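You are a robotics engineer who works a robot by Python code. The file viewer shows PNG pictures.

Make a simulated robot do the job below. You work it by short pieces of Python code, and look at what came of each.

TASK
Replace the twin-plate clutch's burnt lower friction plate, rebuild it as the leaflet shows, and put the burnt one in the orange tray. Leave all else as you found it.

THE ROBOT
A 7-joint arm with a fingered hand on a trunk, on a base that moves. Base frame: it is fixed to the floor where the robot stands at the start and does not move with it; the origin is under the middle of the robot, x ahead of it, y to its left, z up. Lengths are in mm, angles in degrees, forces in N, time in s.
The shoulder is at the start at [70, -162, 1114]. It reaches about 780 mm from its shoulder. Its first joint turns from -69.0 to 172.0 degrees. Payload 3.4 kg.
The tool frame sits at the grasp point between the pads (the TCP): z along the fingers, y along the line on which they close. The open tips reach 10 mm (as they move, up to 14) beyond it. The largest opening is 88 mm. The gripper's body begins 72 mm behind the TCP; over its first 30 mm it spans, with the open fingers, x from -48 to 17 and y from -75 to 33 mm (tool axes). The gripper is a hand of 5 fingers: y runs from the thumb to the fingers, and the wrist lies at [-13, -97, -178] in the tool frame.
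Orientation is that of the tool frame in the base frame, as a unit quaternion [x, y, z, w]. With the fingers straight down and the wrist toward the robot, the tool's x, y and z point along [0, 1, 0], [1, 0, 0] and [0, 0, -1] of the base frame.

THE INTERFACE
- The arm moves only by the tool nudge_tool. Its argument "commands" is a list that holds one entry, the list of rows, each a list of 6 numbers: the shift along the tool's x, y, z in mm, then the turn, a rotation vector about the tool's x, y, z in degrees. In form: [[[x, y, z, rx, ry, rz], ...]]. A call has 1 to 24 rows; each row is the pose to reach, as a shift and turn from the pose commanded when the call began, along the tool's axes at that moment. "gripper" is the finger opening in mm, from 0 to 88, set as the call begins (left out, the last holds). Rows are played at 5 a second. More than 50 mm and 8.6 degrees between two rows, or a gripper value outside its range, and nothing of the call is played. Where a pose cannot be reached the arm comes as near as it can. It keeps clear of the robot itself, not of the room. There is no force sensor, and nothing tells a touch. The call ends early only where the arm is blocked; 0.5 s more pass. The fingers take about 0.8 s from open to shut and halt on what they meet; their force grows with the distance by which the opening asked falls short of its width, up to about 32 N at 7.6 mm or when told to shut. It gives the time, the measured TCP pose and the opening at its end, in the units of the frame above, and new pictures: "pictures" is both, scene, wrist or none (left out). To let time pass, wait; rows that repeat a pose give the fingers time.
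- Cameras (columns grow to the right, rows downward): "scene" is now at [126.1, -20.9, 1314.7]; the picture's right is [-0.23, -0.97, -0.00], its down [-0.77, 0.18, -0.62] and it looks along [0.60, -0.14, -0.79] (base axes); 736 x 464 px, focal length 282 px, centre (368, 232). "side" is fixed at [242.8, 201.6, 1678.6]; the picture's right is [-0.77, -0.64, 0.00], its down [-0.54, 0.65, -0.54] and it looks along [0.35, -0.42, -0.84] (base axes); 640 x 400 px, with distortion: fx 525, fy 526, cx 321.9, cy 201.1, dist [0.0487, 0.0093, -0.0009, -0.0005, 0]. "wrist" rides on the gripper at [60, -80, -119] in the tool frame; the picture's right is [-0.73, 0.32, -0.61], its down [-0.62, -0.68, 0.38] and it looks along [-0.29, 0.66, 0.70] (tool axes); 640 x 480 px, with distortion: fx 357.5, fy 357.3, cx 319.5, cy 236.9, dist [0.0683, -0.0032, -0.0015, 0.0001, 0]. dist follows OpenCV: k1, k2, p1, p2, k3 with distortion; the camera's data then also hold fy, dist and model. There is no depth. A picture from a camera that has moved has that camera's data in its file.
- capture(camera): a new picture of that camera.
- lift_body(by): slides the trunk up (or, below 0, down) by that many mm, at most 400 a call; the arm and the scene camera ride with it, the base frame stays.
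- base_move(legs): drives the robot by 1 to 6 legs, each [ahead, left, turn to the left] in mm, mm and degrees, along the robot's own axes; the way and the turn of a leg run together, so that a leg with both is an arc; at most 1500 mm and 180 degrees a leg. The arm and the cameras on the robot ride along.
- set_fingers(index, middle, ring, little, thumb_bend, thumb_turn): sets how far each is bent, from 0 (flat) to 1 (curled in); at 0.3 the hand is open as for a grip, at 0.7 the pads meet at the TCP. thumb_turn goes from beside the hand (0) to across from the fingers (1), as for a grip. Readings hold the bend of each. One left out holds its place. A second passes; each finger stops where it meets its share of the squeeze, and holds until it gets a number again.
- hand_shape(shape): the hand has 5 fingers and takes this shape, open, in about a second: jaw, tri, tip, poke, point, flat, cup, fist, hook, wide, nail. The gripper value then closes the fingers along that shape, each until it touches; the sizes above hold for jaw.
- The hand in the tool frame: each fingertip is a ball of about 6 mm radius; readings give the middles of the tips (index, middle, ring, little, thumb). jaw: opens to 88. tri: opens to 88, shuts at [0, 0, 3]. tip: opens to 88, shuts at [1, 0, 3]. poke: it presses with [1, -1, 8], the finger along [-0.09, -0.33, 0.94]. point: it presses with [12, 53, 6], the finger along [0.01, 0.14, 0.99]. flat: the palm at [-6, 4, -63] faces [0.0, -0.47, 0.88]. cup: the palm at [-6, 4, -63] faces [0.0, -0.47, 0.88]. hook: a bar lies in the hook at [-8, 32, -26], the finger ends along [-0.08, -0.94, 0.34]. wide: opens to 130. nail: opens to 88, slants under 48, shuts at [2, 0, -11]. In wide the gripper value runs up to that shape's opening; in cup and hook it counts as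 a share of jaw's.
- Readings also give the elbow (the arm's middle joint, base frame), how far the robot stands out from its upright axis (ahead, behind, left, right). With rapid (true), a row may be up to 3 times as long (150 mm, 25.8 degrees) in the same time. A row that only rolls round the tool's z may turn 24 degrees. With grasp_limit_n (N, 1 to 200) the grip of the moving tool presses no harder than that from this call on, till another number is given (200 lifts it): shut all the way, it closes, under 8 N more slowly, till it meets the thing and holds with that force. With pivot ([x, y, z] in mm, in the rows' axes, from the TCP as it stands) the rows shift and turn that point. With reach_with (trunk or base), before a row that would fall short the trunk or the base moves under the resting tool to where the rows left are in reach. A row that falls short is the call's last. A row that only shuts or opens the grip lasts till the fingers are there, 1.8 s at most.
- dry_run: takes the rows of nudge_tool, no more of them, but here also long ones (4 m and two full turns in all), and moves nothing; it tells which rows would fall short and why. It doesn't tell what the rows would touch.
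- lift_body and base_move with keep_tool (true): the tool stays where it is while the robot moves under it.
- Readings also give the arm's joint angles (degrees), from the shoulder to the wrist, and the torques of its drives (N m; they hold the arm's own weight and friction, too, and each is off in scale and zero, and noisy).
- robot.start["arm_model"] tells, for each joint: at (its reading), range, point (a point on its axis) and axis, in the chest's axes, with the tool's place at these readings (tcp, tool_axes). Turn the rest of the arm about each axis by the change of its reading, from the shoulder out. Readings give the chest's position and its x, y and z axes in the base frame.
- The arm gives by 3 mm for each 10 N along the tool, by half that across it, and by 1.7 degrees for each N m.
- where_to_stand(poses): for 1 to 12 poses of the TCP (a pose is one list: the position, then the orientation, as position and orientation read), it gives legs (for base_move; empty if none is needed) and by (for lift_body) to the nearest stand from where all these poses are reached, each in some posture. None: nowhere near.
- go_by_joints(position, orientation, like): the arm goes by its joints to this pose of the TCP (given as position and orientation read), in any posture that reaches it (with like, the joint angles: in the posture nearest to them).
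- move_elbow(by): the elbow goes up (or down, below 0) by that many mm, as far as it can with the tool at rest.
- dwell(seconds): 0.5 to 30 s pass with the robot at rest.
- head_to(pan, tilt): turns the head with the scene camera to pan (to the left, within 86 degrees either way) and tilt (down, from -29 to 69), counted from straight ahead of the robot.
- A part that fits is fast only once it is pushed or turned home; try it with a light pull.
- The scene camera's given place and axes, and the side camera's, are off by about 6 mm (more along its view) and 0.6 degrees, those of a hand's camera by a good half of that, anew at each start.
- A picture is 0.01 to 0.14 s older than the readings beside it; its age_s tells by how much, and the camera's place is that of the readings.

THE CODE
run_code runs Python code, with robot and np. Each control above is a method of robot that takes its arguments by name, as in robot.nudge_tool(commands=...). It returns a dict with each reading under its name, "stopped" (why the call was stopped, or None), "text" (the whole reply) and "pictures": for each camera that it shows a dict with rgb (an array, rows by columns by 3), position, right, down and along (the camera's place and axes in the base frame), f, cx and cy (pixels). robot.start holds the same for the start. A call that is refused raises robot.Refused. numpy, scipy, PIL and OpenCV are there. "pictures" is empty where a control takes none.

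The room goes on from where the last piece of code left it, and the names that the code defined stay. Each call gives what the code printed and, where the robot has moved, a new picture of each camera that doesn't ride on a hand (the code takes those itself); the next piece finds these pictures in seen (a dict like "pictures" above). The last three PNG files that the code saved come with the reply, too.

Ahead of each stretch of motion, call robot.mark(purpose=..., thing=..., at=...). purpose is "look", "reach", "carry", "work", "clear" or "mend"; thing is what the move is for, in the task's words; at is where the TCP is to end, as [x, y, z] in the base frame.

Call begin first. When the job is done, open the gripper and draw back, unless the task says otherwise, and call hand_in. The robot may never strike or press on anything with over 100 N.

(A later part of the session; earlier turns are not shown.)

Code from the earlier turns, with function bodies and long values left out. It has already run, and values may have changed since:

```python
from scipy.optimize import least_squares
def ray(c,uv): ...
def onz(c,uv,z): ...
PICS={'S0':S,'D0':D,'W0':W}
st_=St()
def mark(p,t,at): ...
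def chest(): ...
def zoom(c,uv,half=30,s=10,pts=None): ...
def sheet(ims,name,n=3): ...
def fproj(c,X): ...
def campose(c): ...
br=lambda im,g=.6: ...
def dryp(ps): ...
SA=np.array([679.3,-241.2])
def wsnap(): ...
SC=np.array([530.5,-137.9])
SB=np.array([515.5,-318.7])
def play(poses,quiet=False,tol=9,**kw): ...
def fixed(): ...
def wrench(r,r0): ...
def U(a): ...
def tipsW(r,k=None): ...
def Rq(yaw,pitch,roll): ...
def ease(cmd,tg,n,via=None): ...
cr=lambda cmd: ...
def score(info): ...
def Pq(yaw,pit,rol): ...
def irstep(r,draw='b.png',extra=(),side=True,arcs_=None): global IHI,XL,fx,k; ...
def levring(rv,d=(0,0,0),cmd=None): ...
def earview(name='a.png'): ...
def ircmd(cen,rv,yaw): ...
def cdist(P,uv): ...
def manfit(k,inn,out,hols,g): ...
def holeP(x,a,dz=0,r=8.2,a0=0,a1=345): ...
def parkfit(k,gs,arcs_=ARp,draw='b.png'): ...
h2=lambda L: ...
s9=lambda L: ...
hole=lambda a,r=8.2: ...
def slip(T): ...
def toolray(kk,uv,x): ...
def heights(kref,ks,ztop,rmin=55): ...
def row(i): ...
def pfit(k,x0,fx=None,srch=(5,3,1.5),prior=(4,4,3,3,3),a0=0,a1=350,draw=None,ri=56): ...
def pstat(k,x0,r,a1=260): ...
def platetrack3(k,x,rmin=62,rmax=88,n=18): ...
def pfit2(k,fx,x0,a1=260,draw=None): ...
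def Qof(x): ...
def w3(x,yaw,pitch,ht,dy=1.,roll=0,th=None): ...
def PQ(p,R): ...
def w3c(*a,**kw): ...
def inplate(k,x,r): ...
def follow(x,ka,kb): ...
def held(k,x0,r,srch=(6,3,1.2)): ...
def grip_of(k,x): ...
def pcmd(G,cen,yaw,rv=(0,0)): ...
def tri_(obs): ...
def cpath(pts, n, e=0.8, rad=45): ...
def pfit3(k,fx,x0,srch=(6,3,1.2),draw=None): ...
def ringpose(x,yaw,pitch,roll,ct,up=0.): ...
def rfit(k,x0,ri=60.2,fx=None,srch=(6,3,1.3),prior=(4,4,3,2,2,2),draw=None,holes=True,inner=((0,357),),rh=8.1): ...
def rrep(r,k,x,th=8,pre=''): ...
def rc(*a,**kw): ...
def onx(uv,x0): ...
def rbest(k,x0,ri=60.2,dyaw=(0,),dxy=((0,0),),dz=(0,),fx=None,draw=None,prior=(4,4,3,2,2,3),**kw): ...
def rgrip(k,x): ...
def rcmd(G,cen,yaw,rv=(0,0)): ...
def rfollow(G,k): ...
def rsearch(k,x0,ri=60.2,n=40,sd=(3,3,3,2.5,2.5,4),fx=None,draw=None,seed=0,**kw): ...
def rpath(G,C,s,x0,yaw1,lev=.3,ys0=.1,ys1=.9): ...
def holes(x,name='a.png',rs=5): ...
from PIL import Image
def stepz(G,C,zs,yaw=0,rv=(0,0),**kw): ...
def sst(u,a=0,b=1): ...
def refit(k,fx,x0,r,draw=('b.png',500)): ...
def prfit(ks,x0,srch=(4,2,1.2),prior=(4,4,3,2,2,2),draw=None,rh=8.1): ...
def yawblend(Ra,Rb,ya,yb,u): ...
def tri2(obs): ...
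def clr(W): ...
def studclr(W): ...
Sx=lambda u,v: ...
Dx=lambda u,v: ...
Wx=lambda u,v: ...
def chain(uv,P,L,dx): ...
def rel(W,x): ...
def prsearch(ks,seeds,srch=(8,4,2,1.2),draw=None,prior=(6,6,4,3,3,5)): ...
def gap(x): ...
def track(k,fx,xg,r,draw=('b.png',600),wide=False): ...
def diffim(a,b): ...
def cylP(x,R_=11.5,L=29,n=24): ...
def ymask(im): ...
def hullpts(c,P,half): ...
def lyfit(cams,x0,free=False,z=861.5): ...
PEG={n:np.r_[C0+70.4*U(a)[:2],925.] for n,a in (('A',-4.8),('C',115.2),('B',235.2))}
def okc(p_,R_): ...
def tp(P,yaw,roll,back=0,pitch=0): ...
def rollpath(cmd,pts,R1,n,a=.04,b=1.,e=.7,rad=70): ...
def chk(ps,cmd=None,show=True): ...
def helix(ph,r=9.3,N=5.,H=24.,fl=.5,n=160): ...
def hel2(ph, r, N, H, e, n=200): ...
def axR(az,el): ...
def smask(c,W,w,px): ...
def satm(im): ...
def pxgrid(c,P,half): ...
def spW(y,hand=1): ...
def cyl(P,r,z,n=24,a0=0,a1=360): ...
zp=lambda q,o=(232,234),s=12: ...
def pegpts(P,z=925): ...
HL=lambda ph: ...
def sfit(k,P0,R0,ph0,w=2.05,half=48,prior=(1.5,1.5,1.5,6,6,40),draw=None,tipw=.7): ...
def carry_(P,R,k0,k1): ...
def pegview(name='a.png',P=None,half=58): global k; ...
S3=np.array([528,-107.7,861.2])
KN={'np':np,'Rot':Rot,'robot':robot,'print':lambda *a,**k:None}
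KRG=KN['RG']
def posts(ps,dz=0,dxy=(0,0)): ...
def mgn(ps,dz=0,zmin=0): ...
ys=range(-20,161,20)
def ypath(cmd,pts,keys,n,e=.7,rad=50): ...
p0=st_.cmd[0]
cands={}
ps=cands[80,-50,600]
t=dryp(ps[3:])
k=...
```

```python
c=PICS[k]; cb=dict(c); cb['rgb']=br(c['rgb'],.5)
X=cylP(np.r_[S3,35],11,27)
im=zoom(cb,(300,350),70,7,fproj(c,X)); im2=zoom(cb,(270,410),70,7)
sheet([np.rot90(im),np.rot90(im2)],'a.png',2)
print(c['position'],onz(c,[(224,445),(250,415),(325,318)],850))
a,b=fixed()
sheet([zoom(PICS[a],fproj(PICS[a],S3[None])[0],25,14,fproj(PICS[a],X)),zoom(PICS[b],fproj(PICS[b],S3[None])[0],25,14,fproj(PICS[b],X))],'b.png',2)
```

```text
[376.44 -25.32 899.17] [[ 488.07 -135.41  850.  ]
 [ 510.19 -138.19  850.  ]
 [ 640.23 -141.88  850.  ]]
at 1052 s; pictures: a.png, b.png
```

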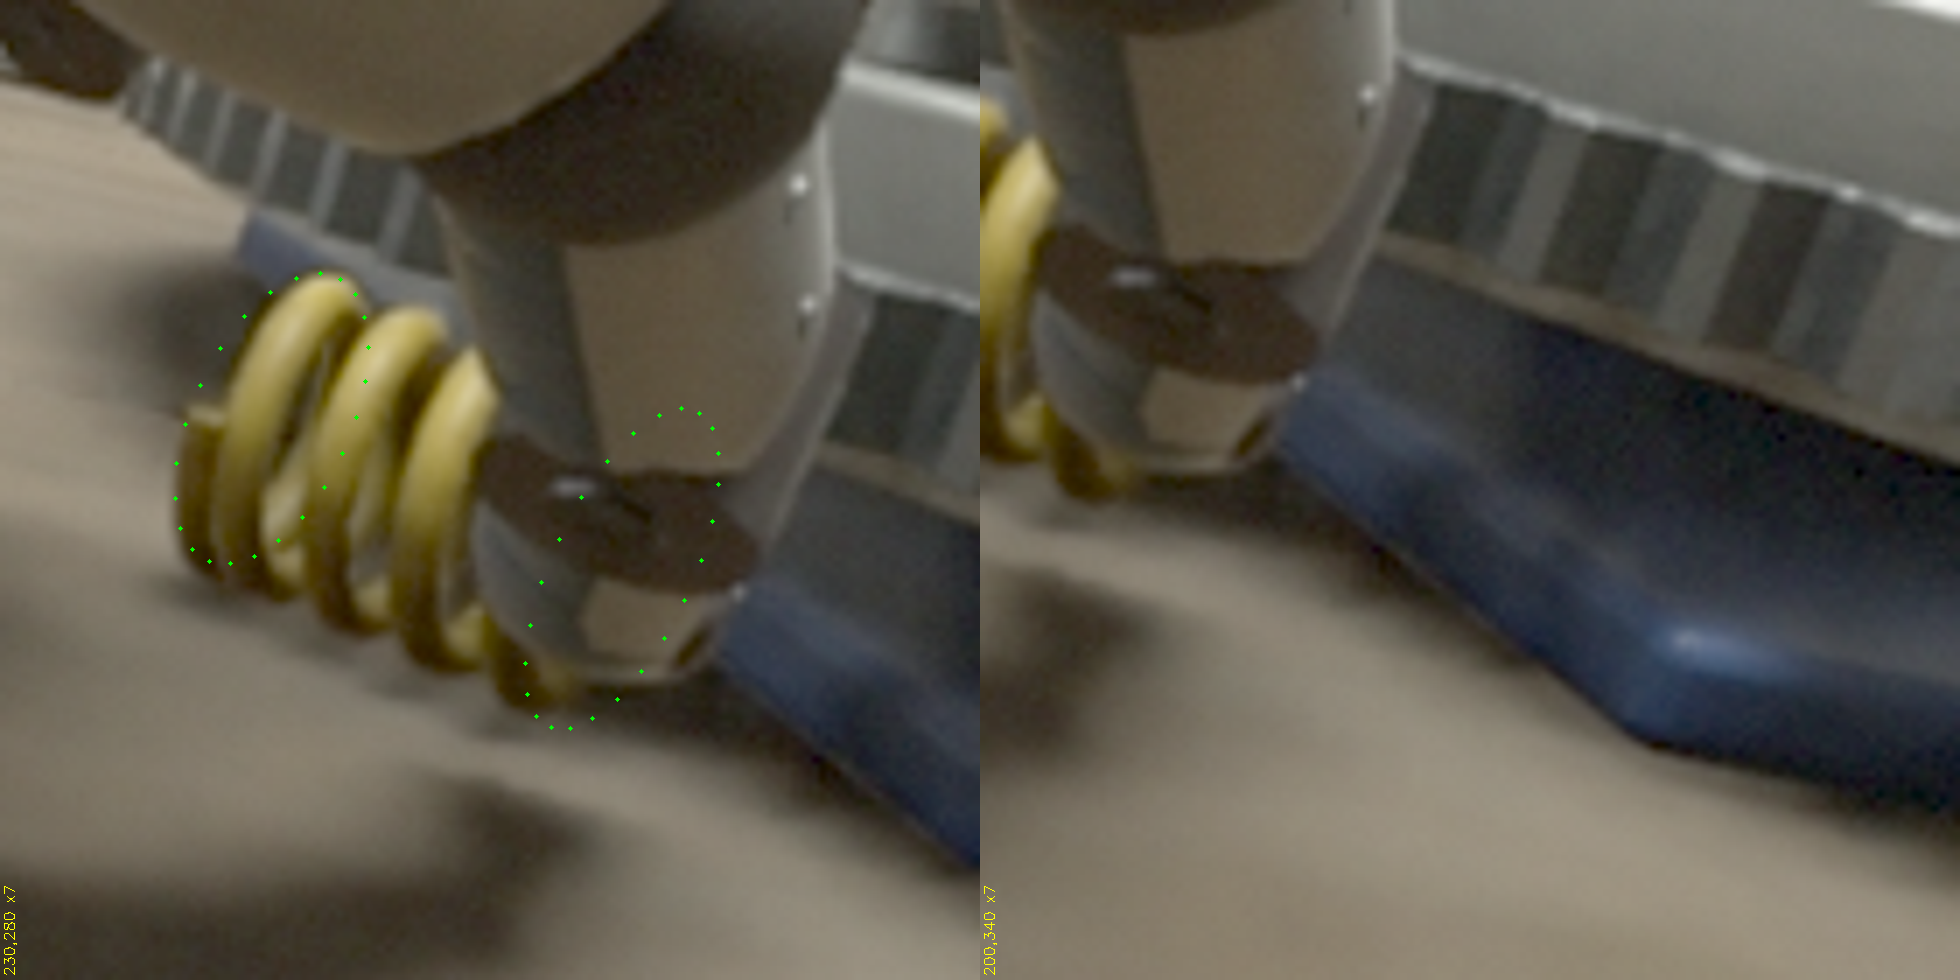

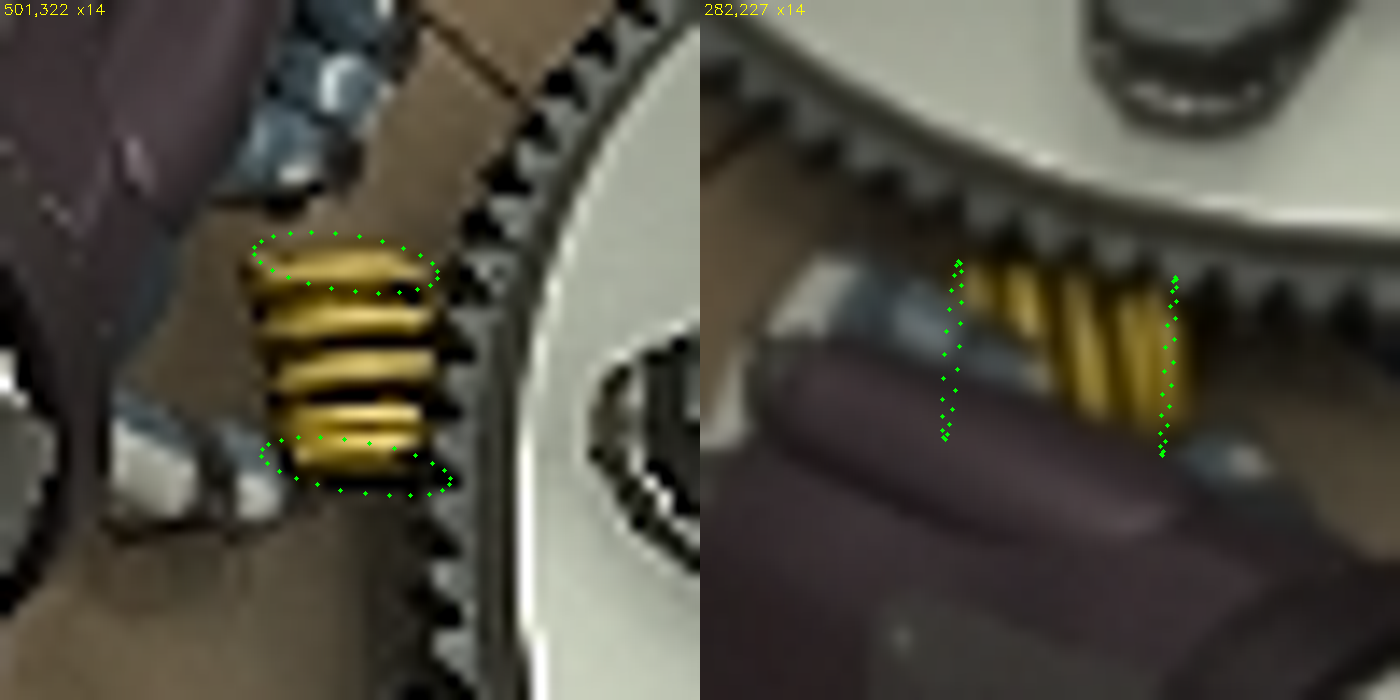

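```python
def lfit(ks,P0,az0,thumb=True,draw=None,z=861.1):
    data=[]
    for kk in ks:
        c=PICS[kk]; d=(np.array(P0)-c['position'])@c['along']; half=int(24*c['f']/d*1.25)+3; px=pxgrid(c,P0,half); M=satm(c['rgb'])[px[:,1],px[:,0]]
        if kk[0]=='W' and thumb:
            pc,Rcp=campose(c); T=np.array(c['tips'])[4]@Rcp.T+pc
            th=np.array([T+Rcp@np.array([-.05*s,-.12*s,-s]) for s in np.linspace(0,35,15)]); keep=smask(c,th,9.,px)<.01; px,M=px[keep],M[keep]
        data.append((c,px,M))
    Wof=lambda y:HL(y[3])@axR(y[2],0).T+[y[0],y[1],z]
    res=lambda y:np.concatenate([(smask(c,Wof(y),2.05,px)-M) for c,px,M in data]+[(y[:3]-[P0[0],P0[1],az0])/[2,2,8]])
    os_=[least_squares(res,[P0[0],P0[1],az0,ph],x_scale=[1,1,3,30],loss='soft_l1',f_scale=.4,max_nfev=30) for ph in range(0,360,60)]
    o=min(os_,key=lambda o:o.cost)
    if draw:
        ims=[]
        for c,px,M in data:
            cb=dict(c); cb['rgb']=br(c['rgb'],.6); half=50 if c['rgb'].shape[0]==480 else 14; ims.append(zoom(cb,fproj(c,Wof(o.x)).mean(0),half,350//half,fproj(c,Wof(o.x))))
        sheet(ims,draw,len(ims))
    return np.round(o.x,1),[round(o.cost) for o in os_]
print(lfit([k],S3,38,draw='a.png')); print(lfit([k,a],S3,38,draw='b.png')); print(tipsW(st_.r,k)[[0,4]])
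```

```text
(array([ 531.2, -108.9,   42.6,  181.2]), [115, 108, 97, 95, 102, 111])
(array([ 529.8, -108.3,   43. ,  180.6]), [136, 141, 125, 123, 128, 135])
[[ 545.4  -69.7  865.9]
 [ 498.8 -102.1  866.9]]
at 1052 s; pictures: a.png, b.png
```

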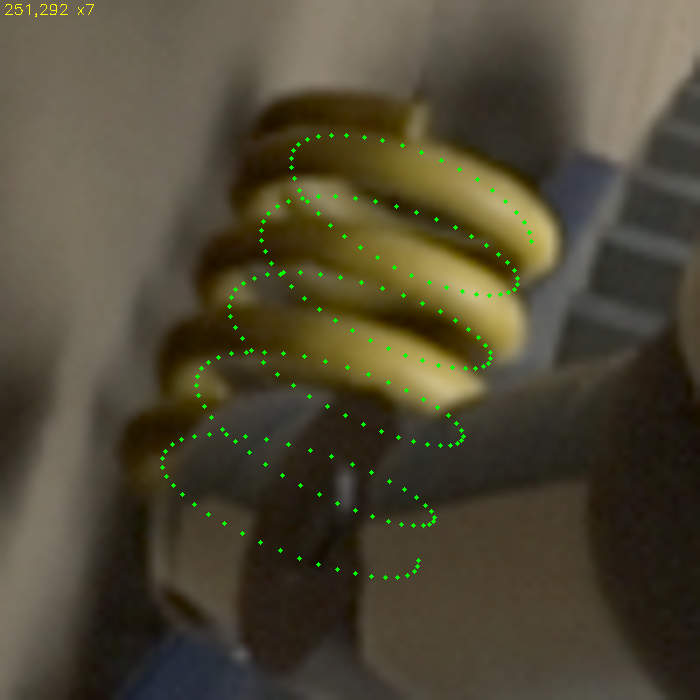

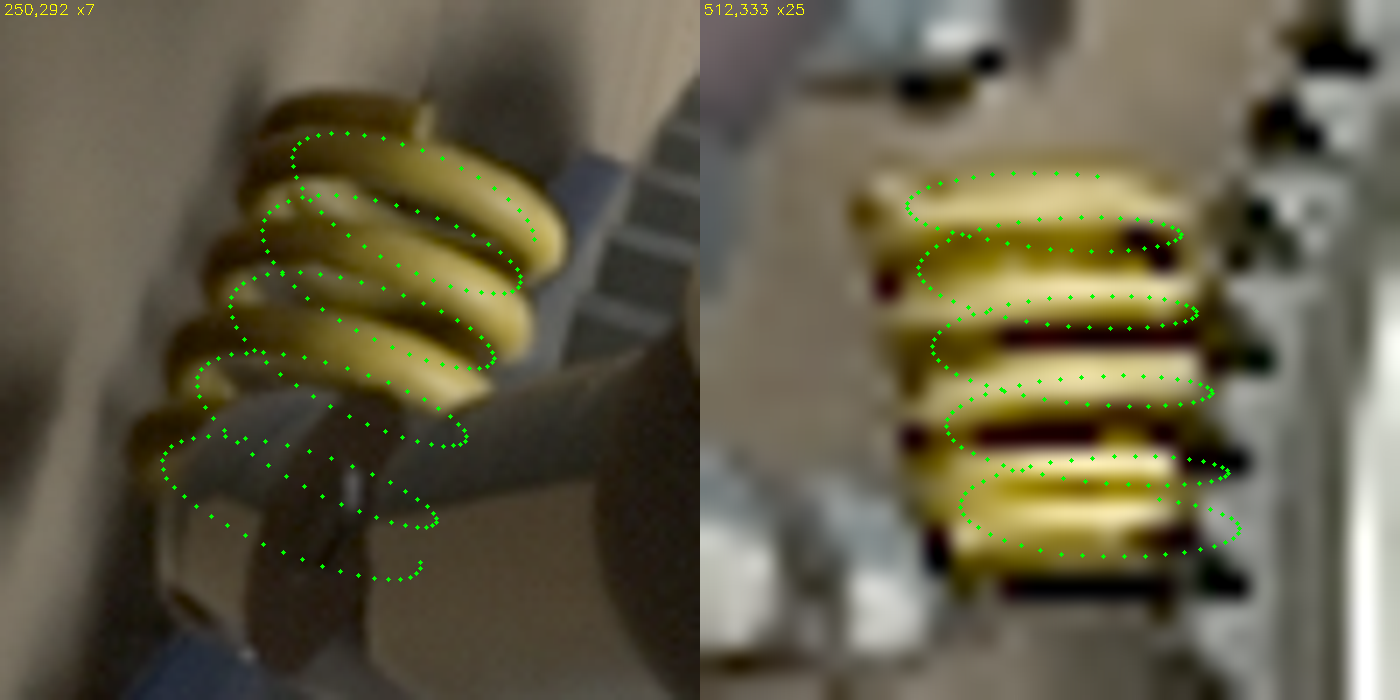

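```python
c=PICS[k]
def oncyl(c,uv,R_):
    v=ray(c,uv); o=c['position'][:2]-np.array([574.9,-232.5]); A=v[:2]@v[:2]; B=2*o@v[:2]; C_=o@o-R_**2; t=(-B-np.sqrt(B*B-4*A*C_))/(2*A); return c['position']+t*v
# rotated zoom 2: origin 200,340, 7x, 980 px; rot90: (col,row)->(x=979-row,y=col)
f2=lambda col,row:np.array([200+(979-row+.5)/7-.5,340+(col-980+.5)/7-.5])
for nm,q,R_ in (('rim bottom',(1600,325),128),('teeth bottom',(1600,298),132),('teeth top',(1640,125),132)): print(nm,oncyl(c,f2(*q),R_))
print(tipsW(st_.r)[[0,4]], st_.cmd[0])
```

```text
rim bottom [ 500.44 -128.39  872.35]
teeth bottom [ 497.66 -125.46  874.45]
teeth top [ 498.72 -124.7   884.11]
[[ 546.   -70.3  866.5]
 [ 499.3 -102.7  867.4]] [520.96 -84.59 867.13]
at 1052 s; pictures: none, as the robot has not moved
```

```python
S3=np.array([528.5,-107.5,861.1])
tg=tp(np.r_[S3[:2]+2.5*U(131)[:2]+[-.9,0],859.4],41,-50)
via=tg[0]+np.r_[17*U(131)[:2],2]
ps=ease(st_.cmd,tg,6,via=via); print(chk(ps)); t=dryp(ps); print(t)
if t.startswith('every'):
    rb=st_.r; r=play(ps); k=wsnap(); print(tipsW(r,k)[[0,4]],wrench(r,rb)[0] if False else '')
    c=PICS[k]; cb=dict(c); cb['rgb']=br(c['rgb'],.5); a,b=fixed()
    sheet([np.rot90(zoom(cb,(310,320),100,4)),zoom(PICS[a],fproj(PICS[a],S3[None])[0],40,10)],'a.png',2)
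```

```text
[520. -86. 867.] 2 0.4 cam [379. -29. 897.] stud 35 zmin 865
[518. -88. 865.] 3 0.9 cam [376. -34. 896.] stud 33 zmin 863
[518. -93. 864.] 5 1.2 cam [375. -41. 894.] stud 30 zmin 862
[520. -98. 862.] 6 1.2 cam [376. -49. 893.] stud 25 zmin 861
[ 523. -102.  862.] 5 0.9 cam [378. -56. 892.] stud 20 zmin 860
[ 524. -104.  861.] 2 0.4 cam [379. -58. 892.] stud 18 zmin 859
[5.5 1.2]
every row is in reach
fingertips at the last pose, as now bent (base frame): [[547.0, -88.0, 859.0], [505.0, -87.0, 894.0], [505.0, -91.0, 909.0], [506.0, -93.0, 919.0], [503.0, -124.0, 861.0]]
t=1054.0 p [ 524.7 -103.7  863.2] yaw 40.9 z-ax [ 28.55 -32.94] gap 42.2 q [-3.6, 7.0, -43.4, 119.1, -40.5, -70.9, -14.7]  
   err [0.25 0.18 1.87] [ 0.35  0.32 -0.07]
[[ 546.9  -88.1  861. ]
 [ 503.  -124.2  861.8]]
at 1054 s; pictures: scene, side, a.png
```

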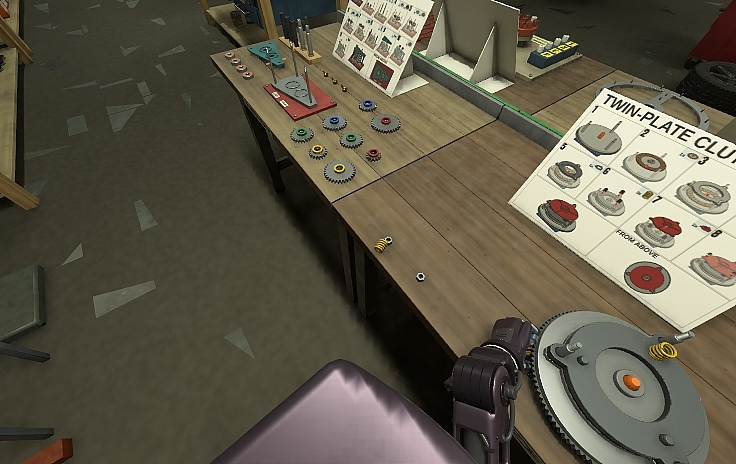

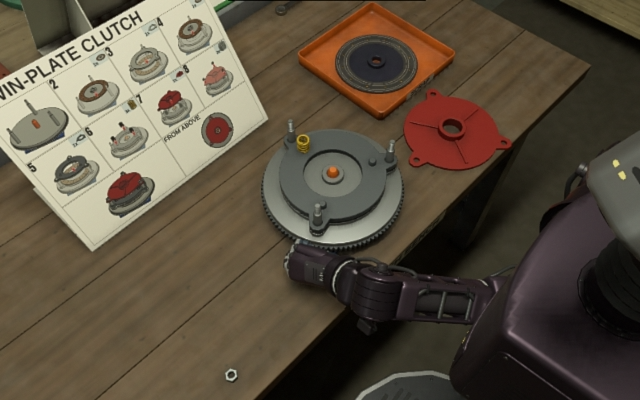

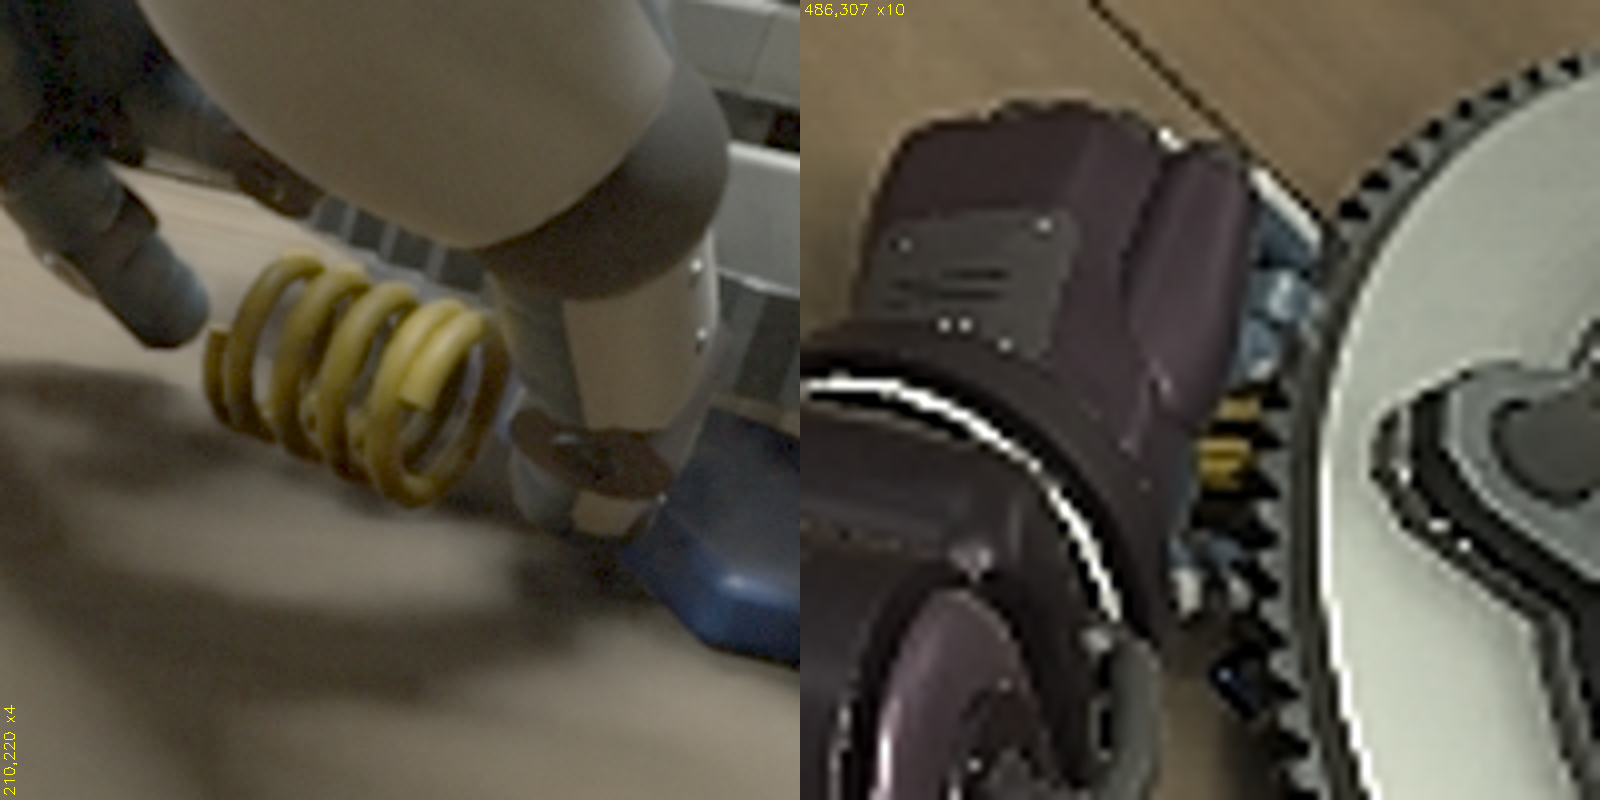

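```python
p,R=st_.cmd
r=play([(p+np.r_[1.2*U(41)[:2],0],R)]*3,gripper=16,grasp_limit_n=6); print(r['fingertips'])
k=wsnap(); print(tipsW(r,k)[[0,4]])
c=PICS[k]; cb=dict(c); cb['rgb']=br(c['rgb'],.5)
sheet([np.rot90(zoom(cb,(310,320),100,4))],'a.png',1)
for ro in (-50,-54,-58,-62): print('S2',ro,[mgn(tp([469,237.5,861],y,ro)) for y in (96,104,112)])
for P in ([570,85,861],[590,70,861],[540,60,861],[620,40,861]):
    for ro in (-50,-40,-30,-20): print(P,'%4d'%ro,' '.join(mgn(tp(P,y,ro)) for y in (20,30,40,50,60,120,130,140,150)))
```

```text
t=1055.1 p [ 524.1 -104.5  862.4] yaw 40.9 z-ax [ 28.55 -32.94] gap 18.6 q [-3.6, 6.9, -43.4, 119.0, -40.5, -70.9, -14.7]  
   err [-1.26 -1.41  1.07] [ 0.35  0.32 -0.07]
[[1.4, 12.6, 3.7], [-7.5, -2.8, -44.9], [-20.8, -5.8, -51.0], [-29.7, -6.8, -55.1], [0.4, -13.6, 1.9]]
[[ 535.4  -97.4  859.6]
 [ 515.1 -114.   861.5]]
S2 -50 [' 11( 981)', ' 14( 986)', ' 16( 993)']
S2 -54 [' 11( 978)', ' 14( 982)', ' 17( 989)']
S2 -58 [' 11( 970)', ' 15( 973)', ' 17( 978)']
S2 -62 [' 11( 967)', ' 15( 970)', ' 18( 975)']
[570, 85, 861]  -50    -         -        4( 960)   9( 949)  15( 942)  43(1053)  43(1055)  41(1069)  33(1055)
[570, 85, 861]  -40    -         -        4( 959)   9( 949)  13( 943)  41(1065)  40(1068)  38(1081)  35(1093)
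[570, 85, 861]  -30   0(1174)   4(1178)   8(1181)  13(1172)  18(1162)  37(1076)  36(1089)  34(1092)  30(1120)
[570, 85, 861]  -20   6(1185)  11(1178)  15(1169)  20(1158)  25(1147)  33(1096)  31(1098)  28(1118)  23(1140)
[590, 70, 861]  -50    -         -        5( 961)  11( 951)  16( 945)  44(1054)  44(1067)  41(1052)  29(1050)
[590, 70, 861]  -40    -        1( 971)   6( 959)  10( 951)  14( 946)  42(1066)  41(1079)  38(1083)  33(1103)
[590, 70, 861]  -30   3(1174)   7(1178)  11(1181)  16(1172)  22(1162)  38(1088)  37(1091)  34(1111)  28(1127)
[590, 70, 861]  -20   9(1185)  13(1178)  17(1168)  23(1158)  28(1135)  34(1097)  31(1109)  27(1134)  21(1144)
[540, 60, 861]  -50    -        1( 957)   6( 943)  11( 934)  16( 928)  41(1082)  46(1072)  48(1064)  37(1048)
[540, 60, 861]  -40    -        1( 953)   6( 943)  10( 935)  13( 930)  43(1094)  46(1062)  45(1076)  41(1099)
[540, 60, 861]  -30   0(1200)   3(1203)   7(1205)  10(1206)  15(1186)  44(1082)  43(1084)  40(1108)  36(1129)
[540, 60, 861]  -20   6(1211)  10(1203)  14(1204)  19(1194)  24(1171)  40(1102)  38(1114)  34(1126)  30(1144)
[620, 40, 861]  -50    -        3( 974)   9( 958)  14( 949)  20( 945)  47(1067)  46(1070)  35(1049)  22(1057)
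[620, 40, 861]  -40   1(1174)   5(1181)   9(1186)  13(1180)  18(1172)  44(1079)  43(1091)  37(1102)  26(1111)
[620, 40, 861]  -30   7(1183)  12(1187)  15(1181)  20(1172)  26(1162)  41(1090)  38(1111)  32(1128)  22(1132)
[620, 40, 861]  -20  13(1194)  18(1187)  23(1179)  28(1158)  33(1136)  36(1117)  32(1134)  25(1145)  15(1147)
at 1055 s; pictures: scene, side, a.png
```

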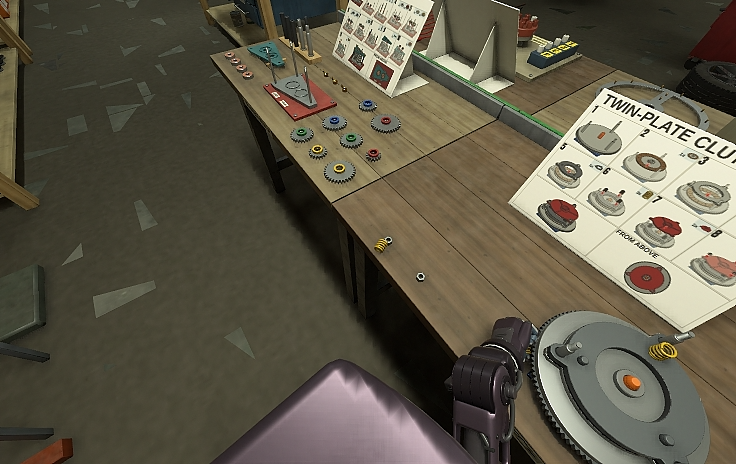

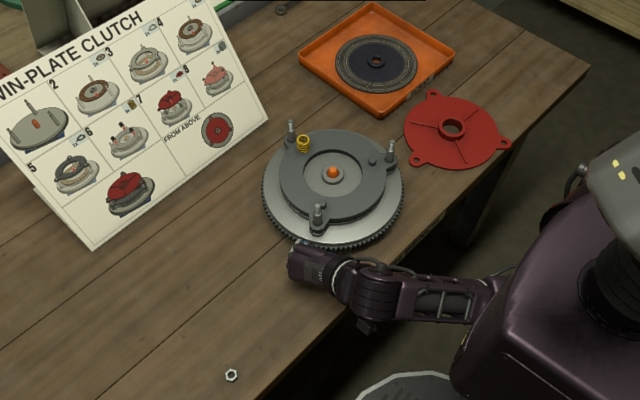

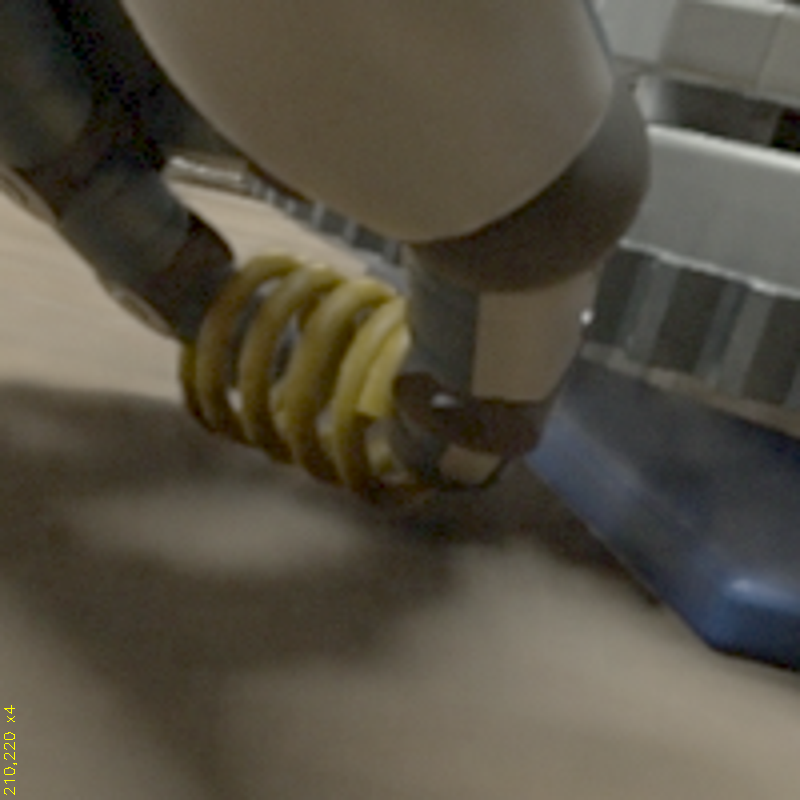

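```python
p0=st_.cmd[0]
for P,yaw in (([585,90,860],46),([600,90,860],48),([600,95,860],52)):
    tg=tp(P,yaw,-50)
    ps=ypath(st_.cmd,[p0+[-3,30,1],p0+[18,90,22],tg[0]+[-5,-15,20],tg[0]],[(0,41,-50),(.12,41,-50),(.7,yaw,-50),(1,yaw,-50)],14,e=.9,rad=30)
    t=dryp(ps); print(P,yaw,t.split('fingertips')[0])
    if t.startswith('every'): break
print(chk(ps))
if t.startswith('every'):
    mark('carry','second spring',tg[0]); r=play(ps[:5]); k=wsnap(); print(r['fingertips'])
    Image.fromarray(br(PICS[k]['rgb'],.55)).resize((1280,960),Image.BICUBIC).rotate(90,expand=True).save('c.png'); print(k); psB=ps
```

```text
[585, 90, 860] 46 would fall short: row 10, 11, 12, 13, 14 (row 10: the arm would meet the robot's body; short by 18.0 mm and 0.0 degrees; the last pose is in reach with the trunk moved by 50.0 mm; with reach_with the robot looks for a place from which the rows are in reach)

[600, 90, 860] 48 every row is in reach

[525. -99. 861.] 4 0.0 cam [379. -53. 892.] stud 20 zmin 858
[524. -89. 862.] 10 0.0 cam [379. -44. 893.] stud 29 zmin 859
[525. -75. 864.] 14 0.0 cam [380. -30. 895.] stud 42 zmin 861
[528. -58. 868.] 17 0.4 cam [382. -14. 898.] stud 58 zmin 864
[534. -40. 874.] 20 1.1 cam [387.   1. 904.] stud 75 zmin 870
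[541. -21. 879.] 22 1.7 cam [394.  16. 910.] stud 94 zmin 876
[551.  -0. 882.] 23 1.8 cam [402.  32. 913.] stud 115 zmin 879
[562.  20. 883.] 23 1.4 cam [412.  48. 913.] stud 136 zmin 879
[572.  39. 883.] 22 0.5 cam [422.  66. 913.] stud 156 zmin 879
[582.  56. 882.] 20 0.0 cam [432.  84. 913.] stud 175 zmin 879
[590.  71. 879.] 17 0.0 cam [440.  99. 910.] stud 192 zmin 876
[595.  82. 872.] 14 0.0 cam [445. 110. 903.] stud 204 zmin 869
[597.  89. 865.] 10 0.0 cam [447. 116. 896.] stud 211 zmin 862
[598.  92. 862.] 4 0.0 cam [448. 119. 892.] stud 214 zmin 858
[22.7  1.8]
t=1056.7 p [534.1 -38.3 876.6] yaw 42.5 z-ax [ 29.38 -32.23] gap 17.1 q [1.4, -1.6, -49.3, 111.8, -44.5, -74.5, -14.4]  
   err [0.23 1.9  2.76] [ 0.21  0.42 -0.08]
[[-0.9, 13.5, 2.1], [-7.1, -2.1, -47.4], [-21.4, -4.4, -54.9], [-30.8, -5.3, -59.1], [-0.3, -14.1, 1.8]]
W514
at 1057 s; pictures: scene, side, c.png
```

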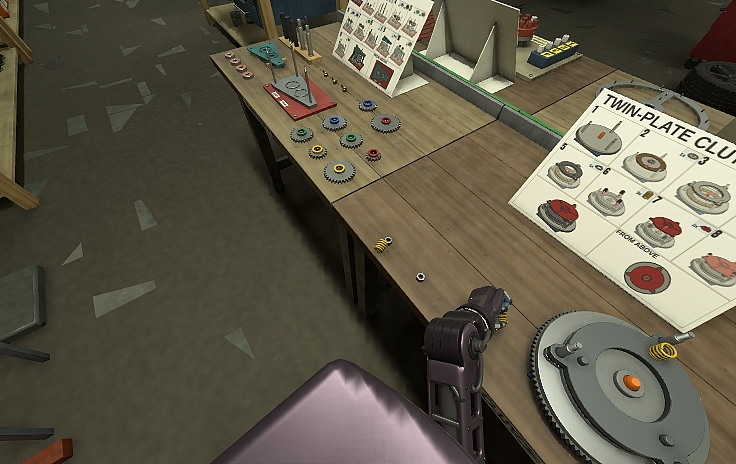

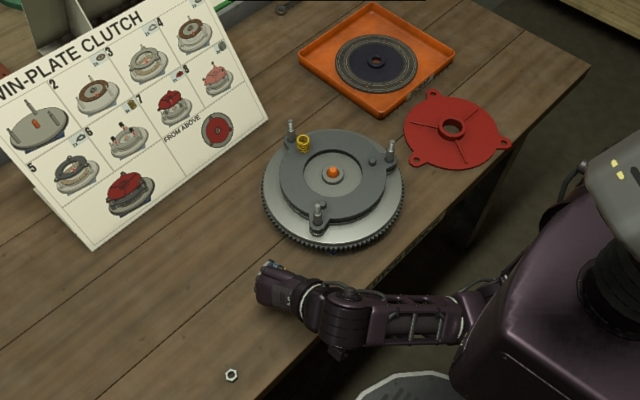

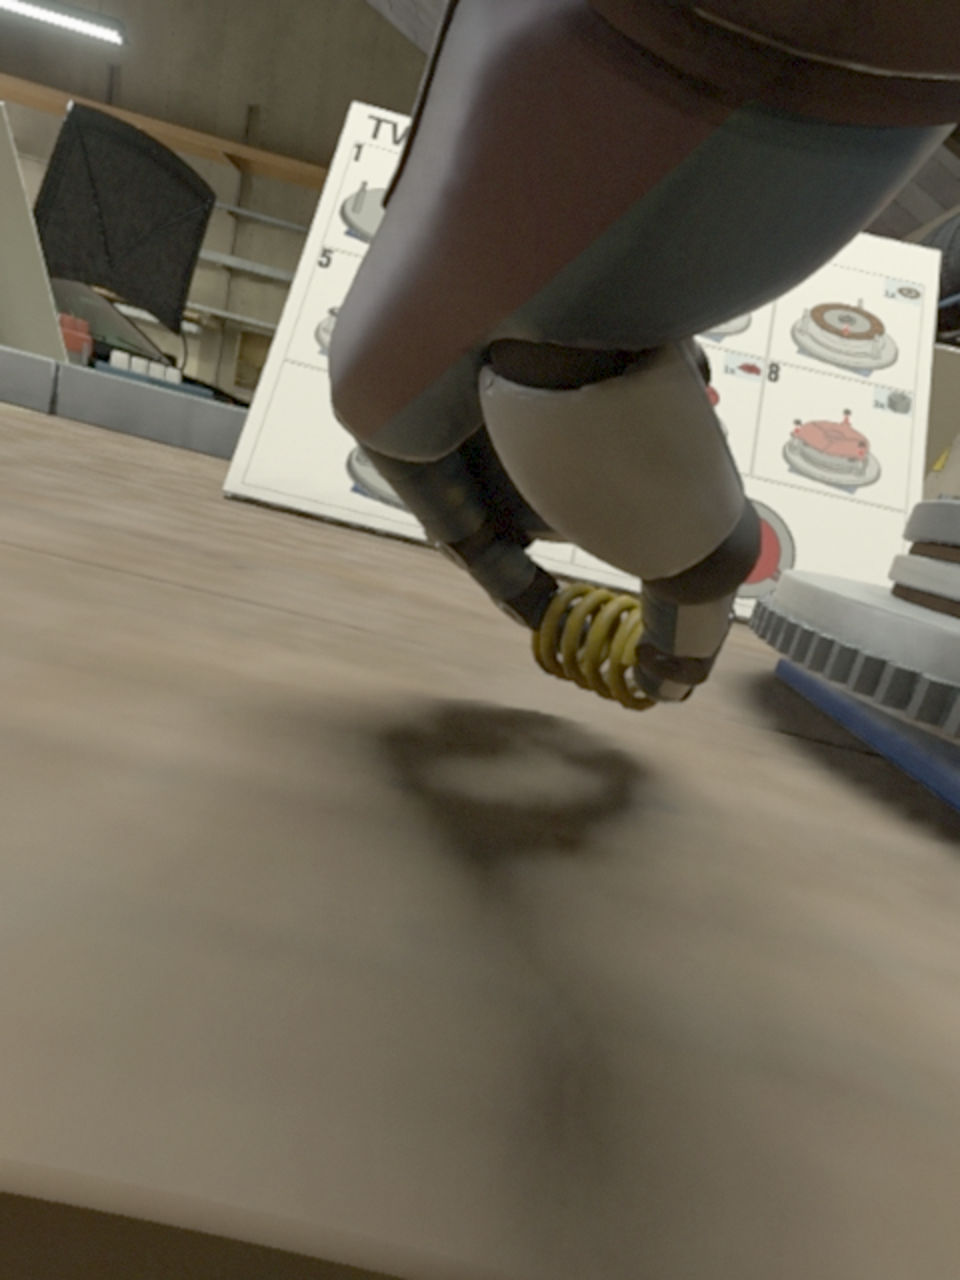

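```python
t=dryp(psB[5:]); print(t.split('fingertips')[0])
if t.startswith('every'):
    r=play(psB[5:]); k=wsnap(); print(tipsW(r,k)[[0,4]])
    c=PICS[k]; cb=dict(c); cb['rgb']=br(c['rgb'],.5)
    sheet([np.rot90(zoom(cb,(310,320),100,4))],'a.png',1)
```

```text
every row is in reach

t=1059.4 p [599.7  90.7 861.9] yaw 48.1 z-ax [ 32.25 -29.08] gap 18.5 q [33.5, -10.7, -73.5, 77.0, -26.8, -78.5, 12.2]  
   err [ 1.41 -0.84 -0.03] [0.41 0.61 0.06]
[[609.7  99.6 861.8]
 [590.8  79.5 861.5]]
at 1059 s; pictures: scene, side, a.png
```

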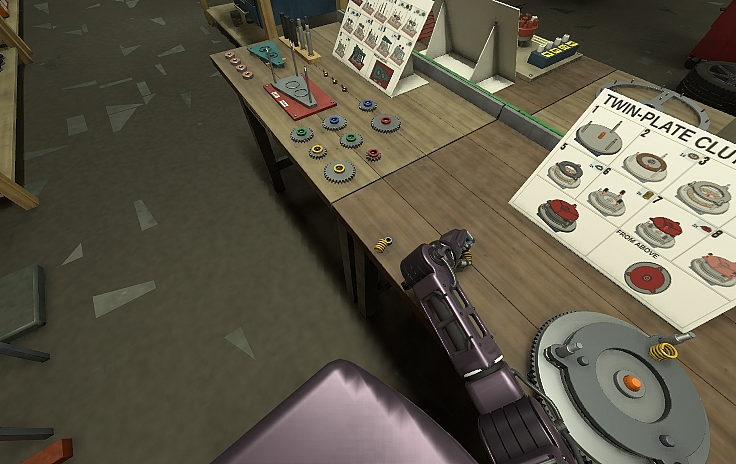

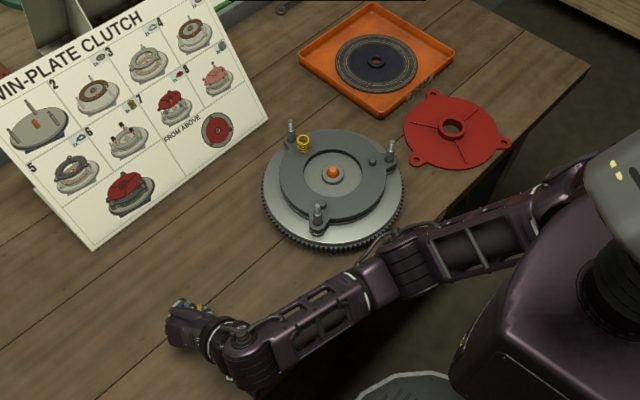

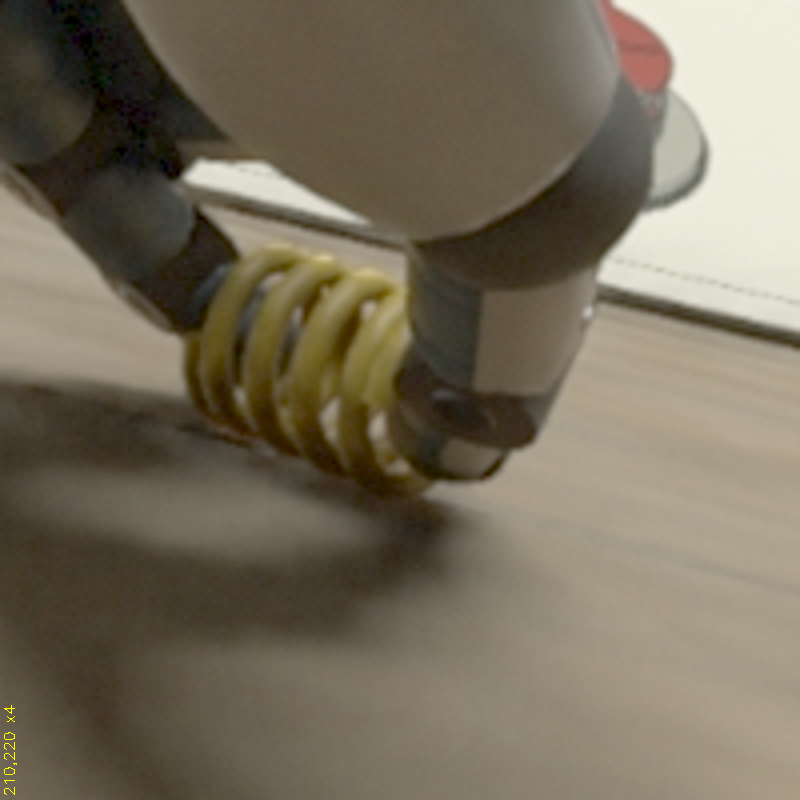

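```python
def segd(a,b,P):
    d=b-a; t=np.clip((P-a)@d/(d@d),0,1); return np.linalg.norm(a+t[...,None]*d-P,axis=-1)
OBS=np.array([[*s_[:2],972.] for s_ in (SA,SB,SC)])
def fclr(ps,E):
    w=ps[0]+ps[1]@[-13,-97,-178]; sh=chest()+[70,-159,0]
    return min(segd(E,w,OBS).min(),segd(sh,E,OBS).min()-10)
def sweep(ps):
    ch=chest(); Q,E=KN['allik'](ps[0]-ch,ps[1],np.arange(0,360,8.)); m=(Q[:,5]<0)&(Q[:,2]<0); mg=np.minimum(Q-KRG[:,0],KRG[:,1]-Q).min(1)
    print('  '+' | '.join('%.0f mg%.0f c%.0f'%(e[2]+ch[2],g,fclr(ps,e+ch)) for e,g in zip(E[m],mg[m])))
print(st_.r['elbow'],fclr(st_.cmd,np.array(st_.r['elbow'])))
for P,yaw,ro in (([600,90,861],138,-48),([600,90,861],130,-48),([570,110,861],138,-48),([469,237.5,861],104,-58)):
    print(P,yaw); sweep(tp(P,yaw,ro))
```

```text
[357.2, -146.4, 983.3] 162.77855562071537
[600, 90, 861] 138
  1189 mg5 c81 | 1175 mg6 c78 | 1127 mg6 c65 | 1110 mg23 c60 | 1092 mg36 c54 | 1074 mg37 c48 | 1056 mg37 c42 | 1040 mg36 c36 | 1024 mg34 c31 | 1010 mg29 c27 | 997 mg24 c25 | 987 mg19 c25 | 978 mg14 c28 | 972 mg9 c33 | 968 mg4 c39
[600, 90, 861] 130
  957 mg6 c54 | 958 mg2 c59 | 1195 mg4 c75 | 1181 mg11 c72 | 1164 mg17 c68 | 1129 mg12 c59 | 1110 mg37 c54 | 1090 mg39 c49 | 1071 mg39 c43 | 1052 mg39 c38 | 1034 mg38 c34 | 1018 mg37 c31 | 1002 mg35 c30 | 989 mg30 c31 | 978 mg25 c34 | 969 mg20 c38 | 962 mg15 c43 | 958 mg10 c49
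[570, 110, 861] 138
  956 mg2 c69 | 1195 mg4 c85 | 1181 mg11 c81 | 1165 mg6 c77 | 1129 mg9 c66 | 1110 mg31 c60 | 1090 mg36 c54 | 1071 mg37 c49 | 1052 mg37 c44 | 1034 mg36 c40 | 1018 mg35 c39 | 1002 mg32 c40 | 989 mg27 c42 | 977 mg21 c47 | 968 mg16 c52 | 962 mg11 c58 | 958 mg6 c64
[469, 237.5, 861] 104
  938 mg9 c270 | 940 mg6 c282 | 944 mg3 c291 | 951 mg0 c298 | 1115 mg0 c165 | 1095 mg3 c147 | 1075 mg6 c133 | 1056 mg9 c124 | 1037 mg11 c122 | 1018 mg12 c127 | 1001 mg13 c139 | 985 mg14 c155 | 972 mg14 c174 | 960 mg14 c195 | 951 mg13 c218 | 944 mg12 c239 | 940 mg11 c256
at 1059 s; pictures: none, as the robot has not moved
```

```python
for P in ([600,150,861],[590,175,861],[610,175,861]):
    print(P,mgn(tp(P,48,-50)),mgn(tp(P,52,-50)),okc(*tp(P,48,-50)),okc(*tp(P,52,-50)),okc(*tp(P,56,-50))); sweep(tp(P,140,-48))
```

```text
[600, 150, 861]   1(1039)   4(1034) X X p
  989 mg6 c86 | 990 mg3 c93 | 1176 mg5 c116 | 1124 mg2 c90 | 1109 mg17 c82 | 1094 mg26 c75 | 1079 mg26 c68 | 1064 mg26 c62 | 1050 mg26 c57 | 1037 mg25 c53 | 1025 mg23 c53 | 1014 mg21 c55 | 1005 mg19 c58 | 998 mg17 c64 | 993 mg14 c71 | 990 mg10 c78
[590, 175, 861]    -         -      X X X
  992 mg5 c105 | 993 mg2 c113 | 1174 mg4 c130 | 1123 mg1 c101 | 1109 mg17 c93 | 1094 mg22 c85 | 1079 mg23 c79 | 1065 mg23 c73 | 1051 mg22 c69 | 1039 mg21 c67 | 1027 mg20 c68 | 1017 mg19 c71 | 1008 mg16 c76 | 1001 mg14 c82 | 996 mg11 c89 | 993 mg8 c97
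[610, 175, 861]    -         -      X X X
  1008 mg4 c100 | 1009 mg1 c107 | 1108 mg13 c96 | 1095 mg19 c89 | 1083 mg20 c83 | 1071 mg20 c77 | 1059 mg19 c73 | 1048 mg19 c71 | 1038 mg18 c70 | 1029 mg16 c72 | 1022 mg14 c75 | 1016 mg12 c80 | 1012 mg9 c86 | 1009 mg7 c93
at 1059 s; pictures: scene, side
```

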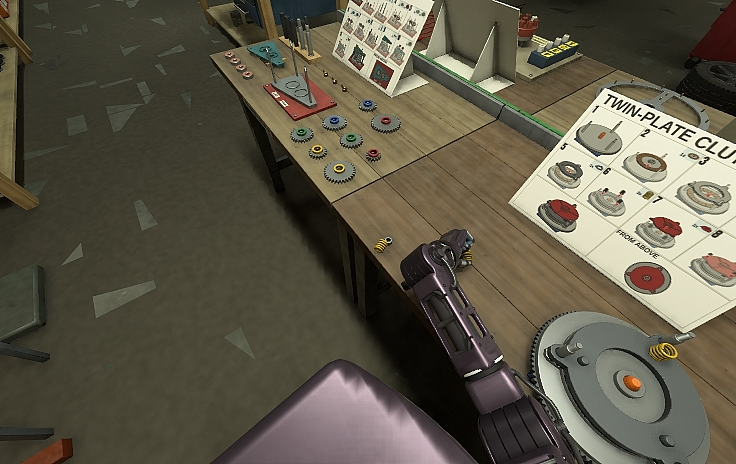

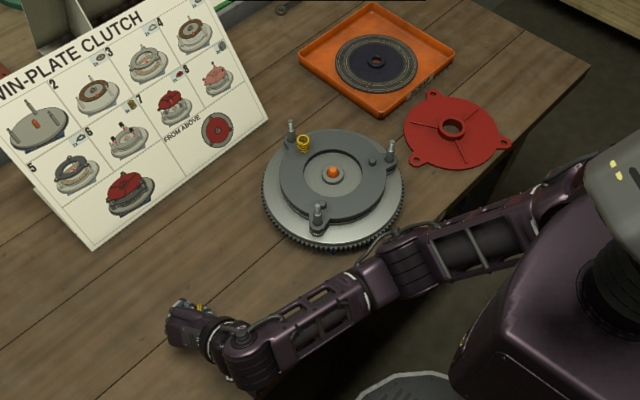

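```python
for ro in (-44,-41,-38): print(ro); sweep(tp([600,90,861],138,ro))
for yaw,ro in ((40,48),(25,48),(55,48),(40,52)): print('C',yaw,ro); sweep(tp(PEG['C']+[0,0,19],yaw,ro))
print('S1 pick', fclr(tp([645,137,861],42,42),np.array([447.3,-125.5,1093.3])))
```

```text
-44
  1193 mg3 c92 | 1132 mg13 c76 | 1114 mg28 c70 | 1097 mg36 c64 | 1079 mg36 c58 | 1061 mg36 c51 | 1045 mg35 c45 | 1029 mg31 c39 | 1015 mg26 c35 | 1003 mg21 c32 | 993 mg16 c32 | 984 mg11 c34 | 978 mg6 c38 | 974 mg2 c44
-41
  1182 mg1 c98 | 1152 mg1 c89 | 1135 mg17 c83 | 1118 mg31 c78 | 1100 mg35 c71 | 1083 mg35 c65 | 1065 mg35 c58 | 1049 mg33 c51 | 1034 mg28 c45 | 1020 mg23 c40 | 1008 mg18 c37 | 997 mg13 c36 | 989 mg9 c38 | 983 mg4 c42
-38
  1154 mg6 c96 | 1138 mg20 c91 | 1121 mg33 c85 | 1103 mg33 c78 | 1086 mg34 c71 | 1069 mg34 c64 | 1053 mg31 c57 | 1038 mg26 c51 | 1024 mg21 c46 | 1012 mg16 c42 | 1002 mg11 c41 | 994 mg7 c43 | 988 mg2 c47
C 40 48
  1194 mg5 c97 | 1171 mg18 c97 | 1147 mg28 c97 | 1123 mg35 c96 | 1098 mg29 c95 | 1075 mg24 c93 | 1052 mg17 c90 | 1031 mg11 c87 | 1011 mg5 c82
C 25 48
  1242 mg4 c85 | 1196 mg8 c85 | 1171 mg30 c85 | 1146 mg36 c85 | 1119 mg36 c85 | 1093 mg36 c85 | 1068 mg36 c85 | 1043 mg29 c85 | 1020 mg22 c85 | 1000 mg15 c84 | 981 mg8 c83 | 966 mg2 c81
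C 55 48
  1190 mg5 c121 | 1169 mg14 c119 | 1147 mg23 c116 | 1125 mg19 c112 | 1103 mg15 c107 | 1082 mg10 c101 | 1062 mg5 c95
C 40 52
  1187 mg0 c92 | 1164 mg12 c92 | 1141 mg23 c92 | 1117 mg32 c91 | 1094 mg28 c90 | 1071 mg22 c88 | 1049 mg17 c85 | 1029 mg11 c81 | 1010 mg4 c76
S1 pick 94.10183906342795
at 1059 s; pictures: none, as the robot has not moved
```

```python
p,R=st_.cmd
r=play([(p+[0,0,-1.0],R)])
mark('clear','second spring',p)
r=play([st_.cmd]*3,gripper=50)
k=wsnap(); a,b=fixed(); print(tipsW(r,k)[[0,4]])
o=lfit([k],[600,90,861],48,draw='a.png'); print(o)
```

```text
t=1060.0 p [597.2  90.8 860.9] yaw 48.0 z-ax [ 32.34 -29.12] gap 18.6 q [34.8, -10.4, -75.2, 76.8, -25.4, -79.0, 13.8]  
   err [-1.09 -0.74 -0.03] [0.35 0.47 0.04]
t=1061.8 p [597.8  90.8 860.3] yaw 48.1 z-ax [ 32.25 -29.08] gap 48.3 q [34.8, -10.4, -75.2, 76.7, -25.3, -79.0, 13.8]  
   err [-0.49 -0.74 -0.63] [0.41 0.61 0.06]
[[620.8 111.6 858.6]
 [579.2  66.  860. ]]
(array([597.9,  90.7,  43.4,  63.8]), [365, 359, 378, 389, 389, 375])
at 1062 s; pictures: scene, side, a.png
```

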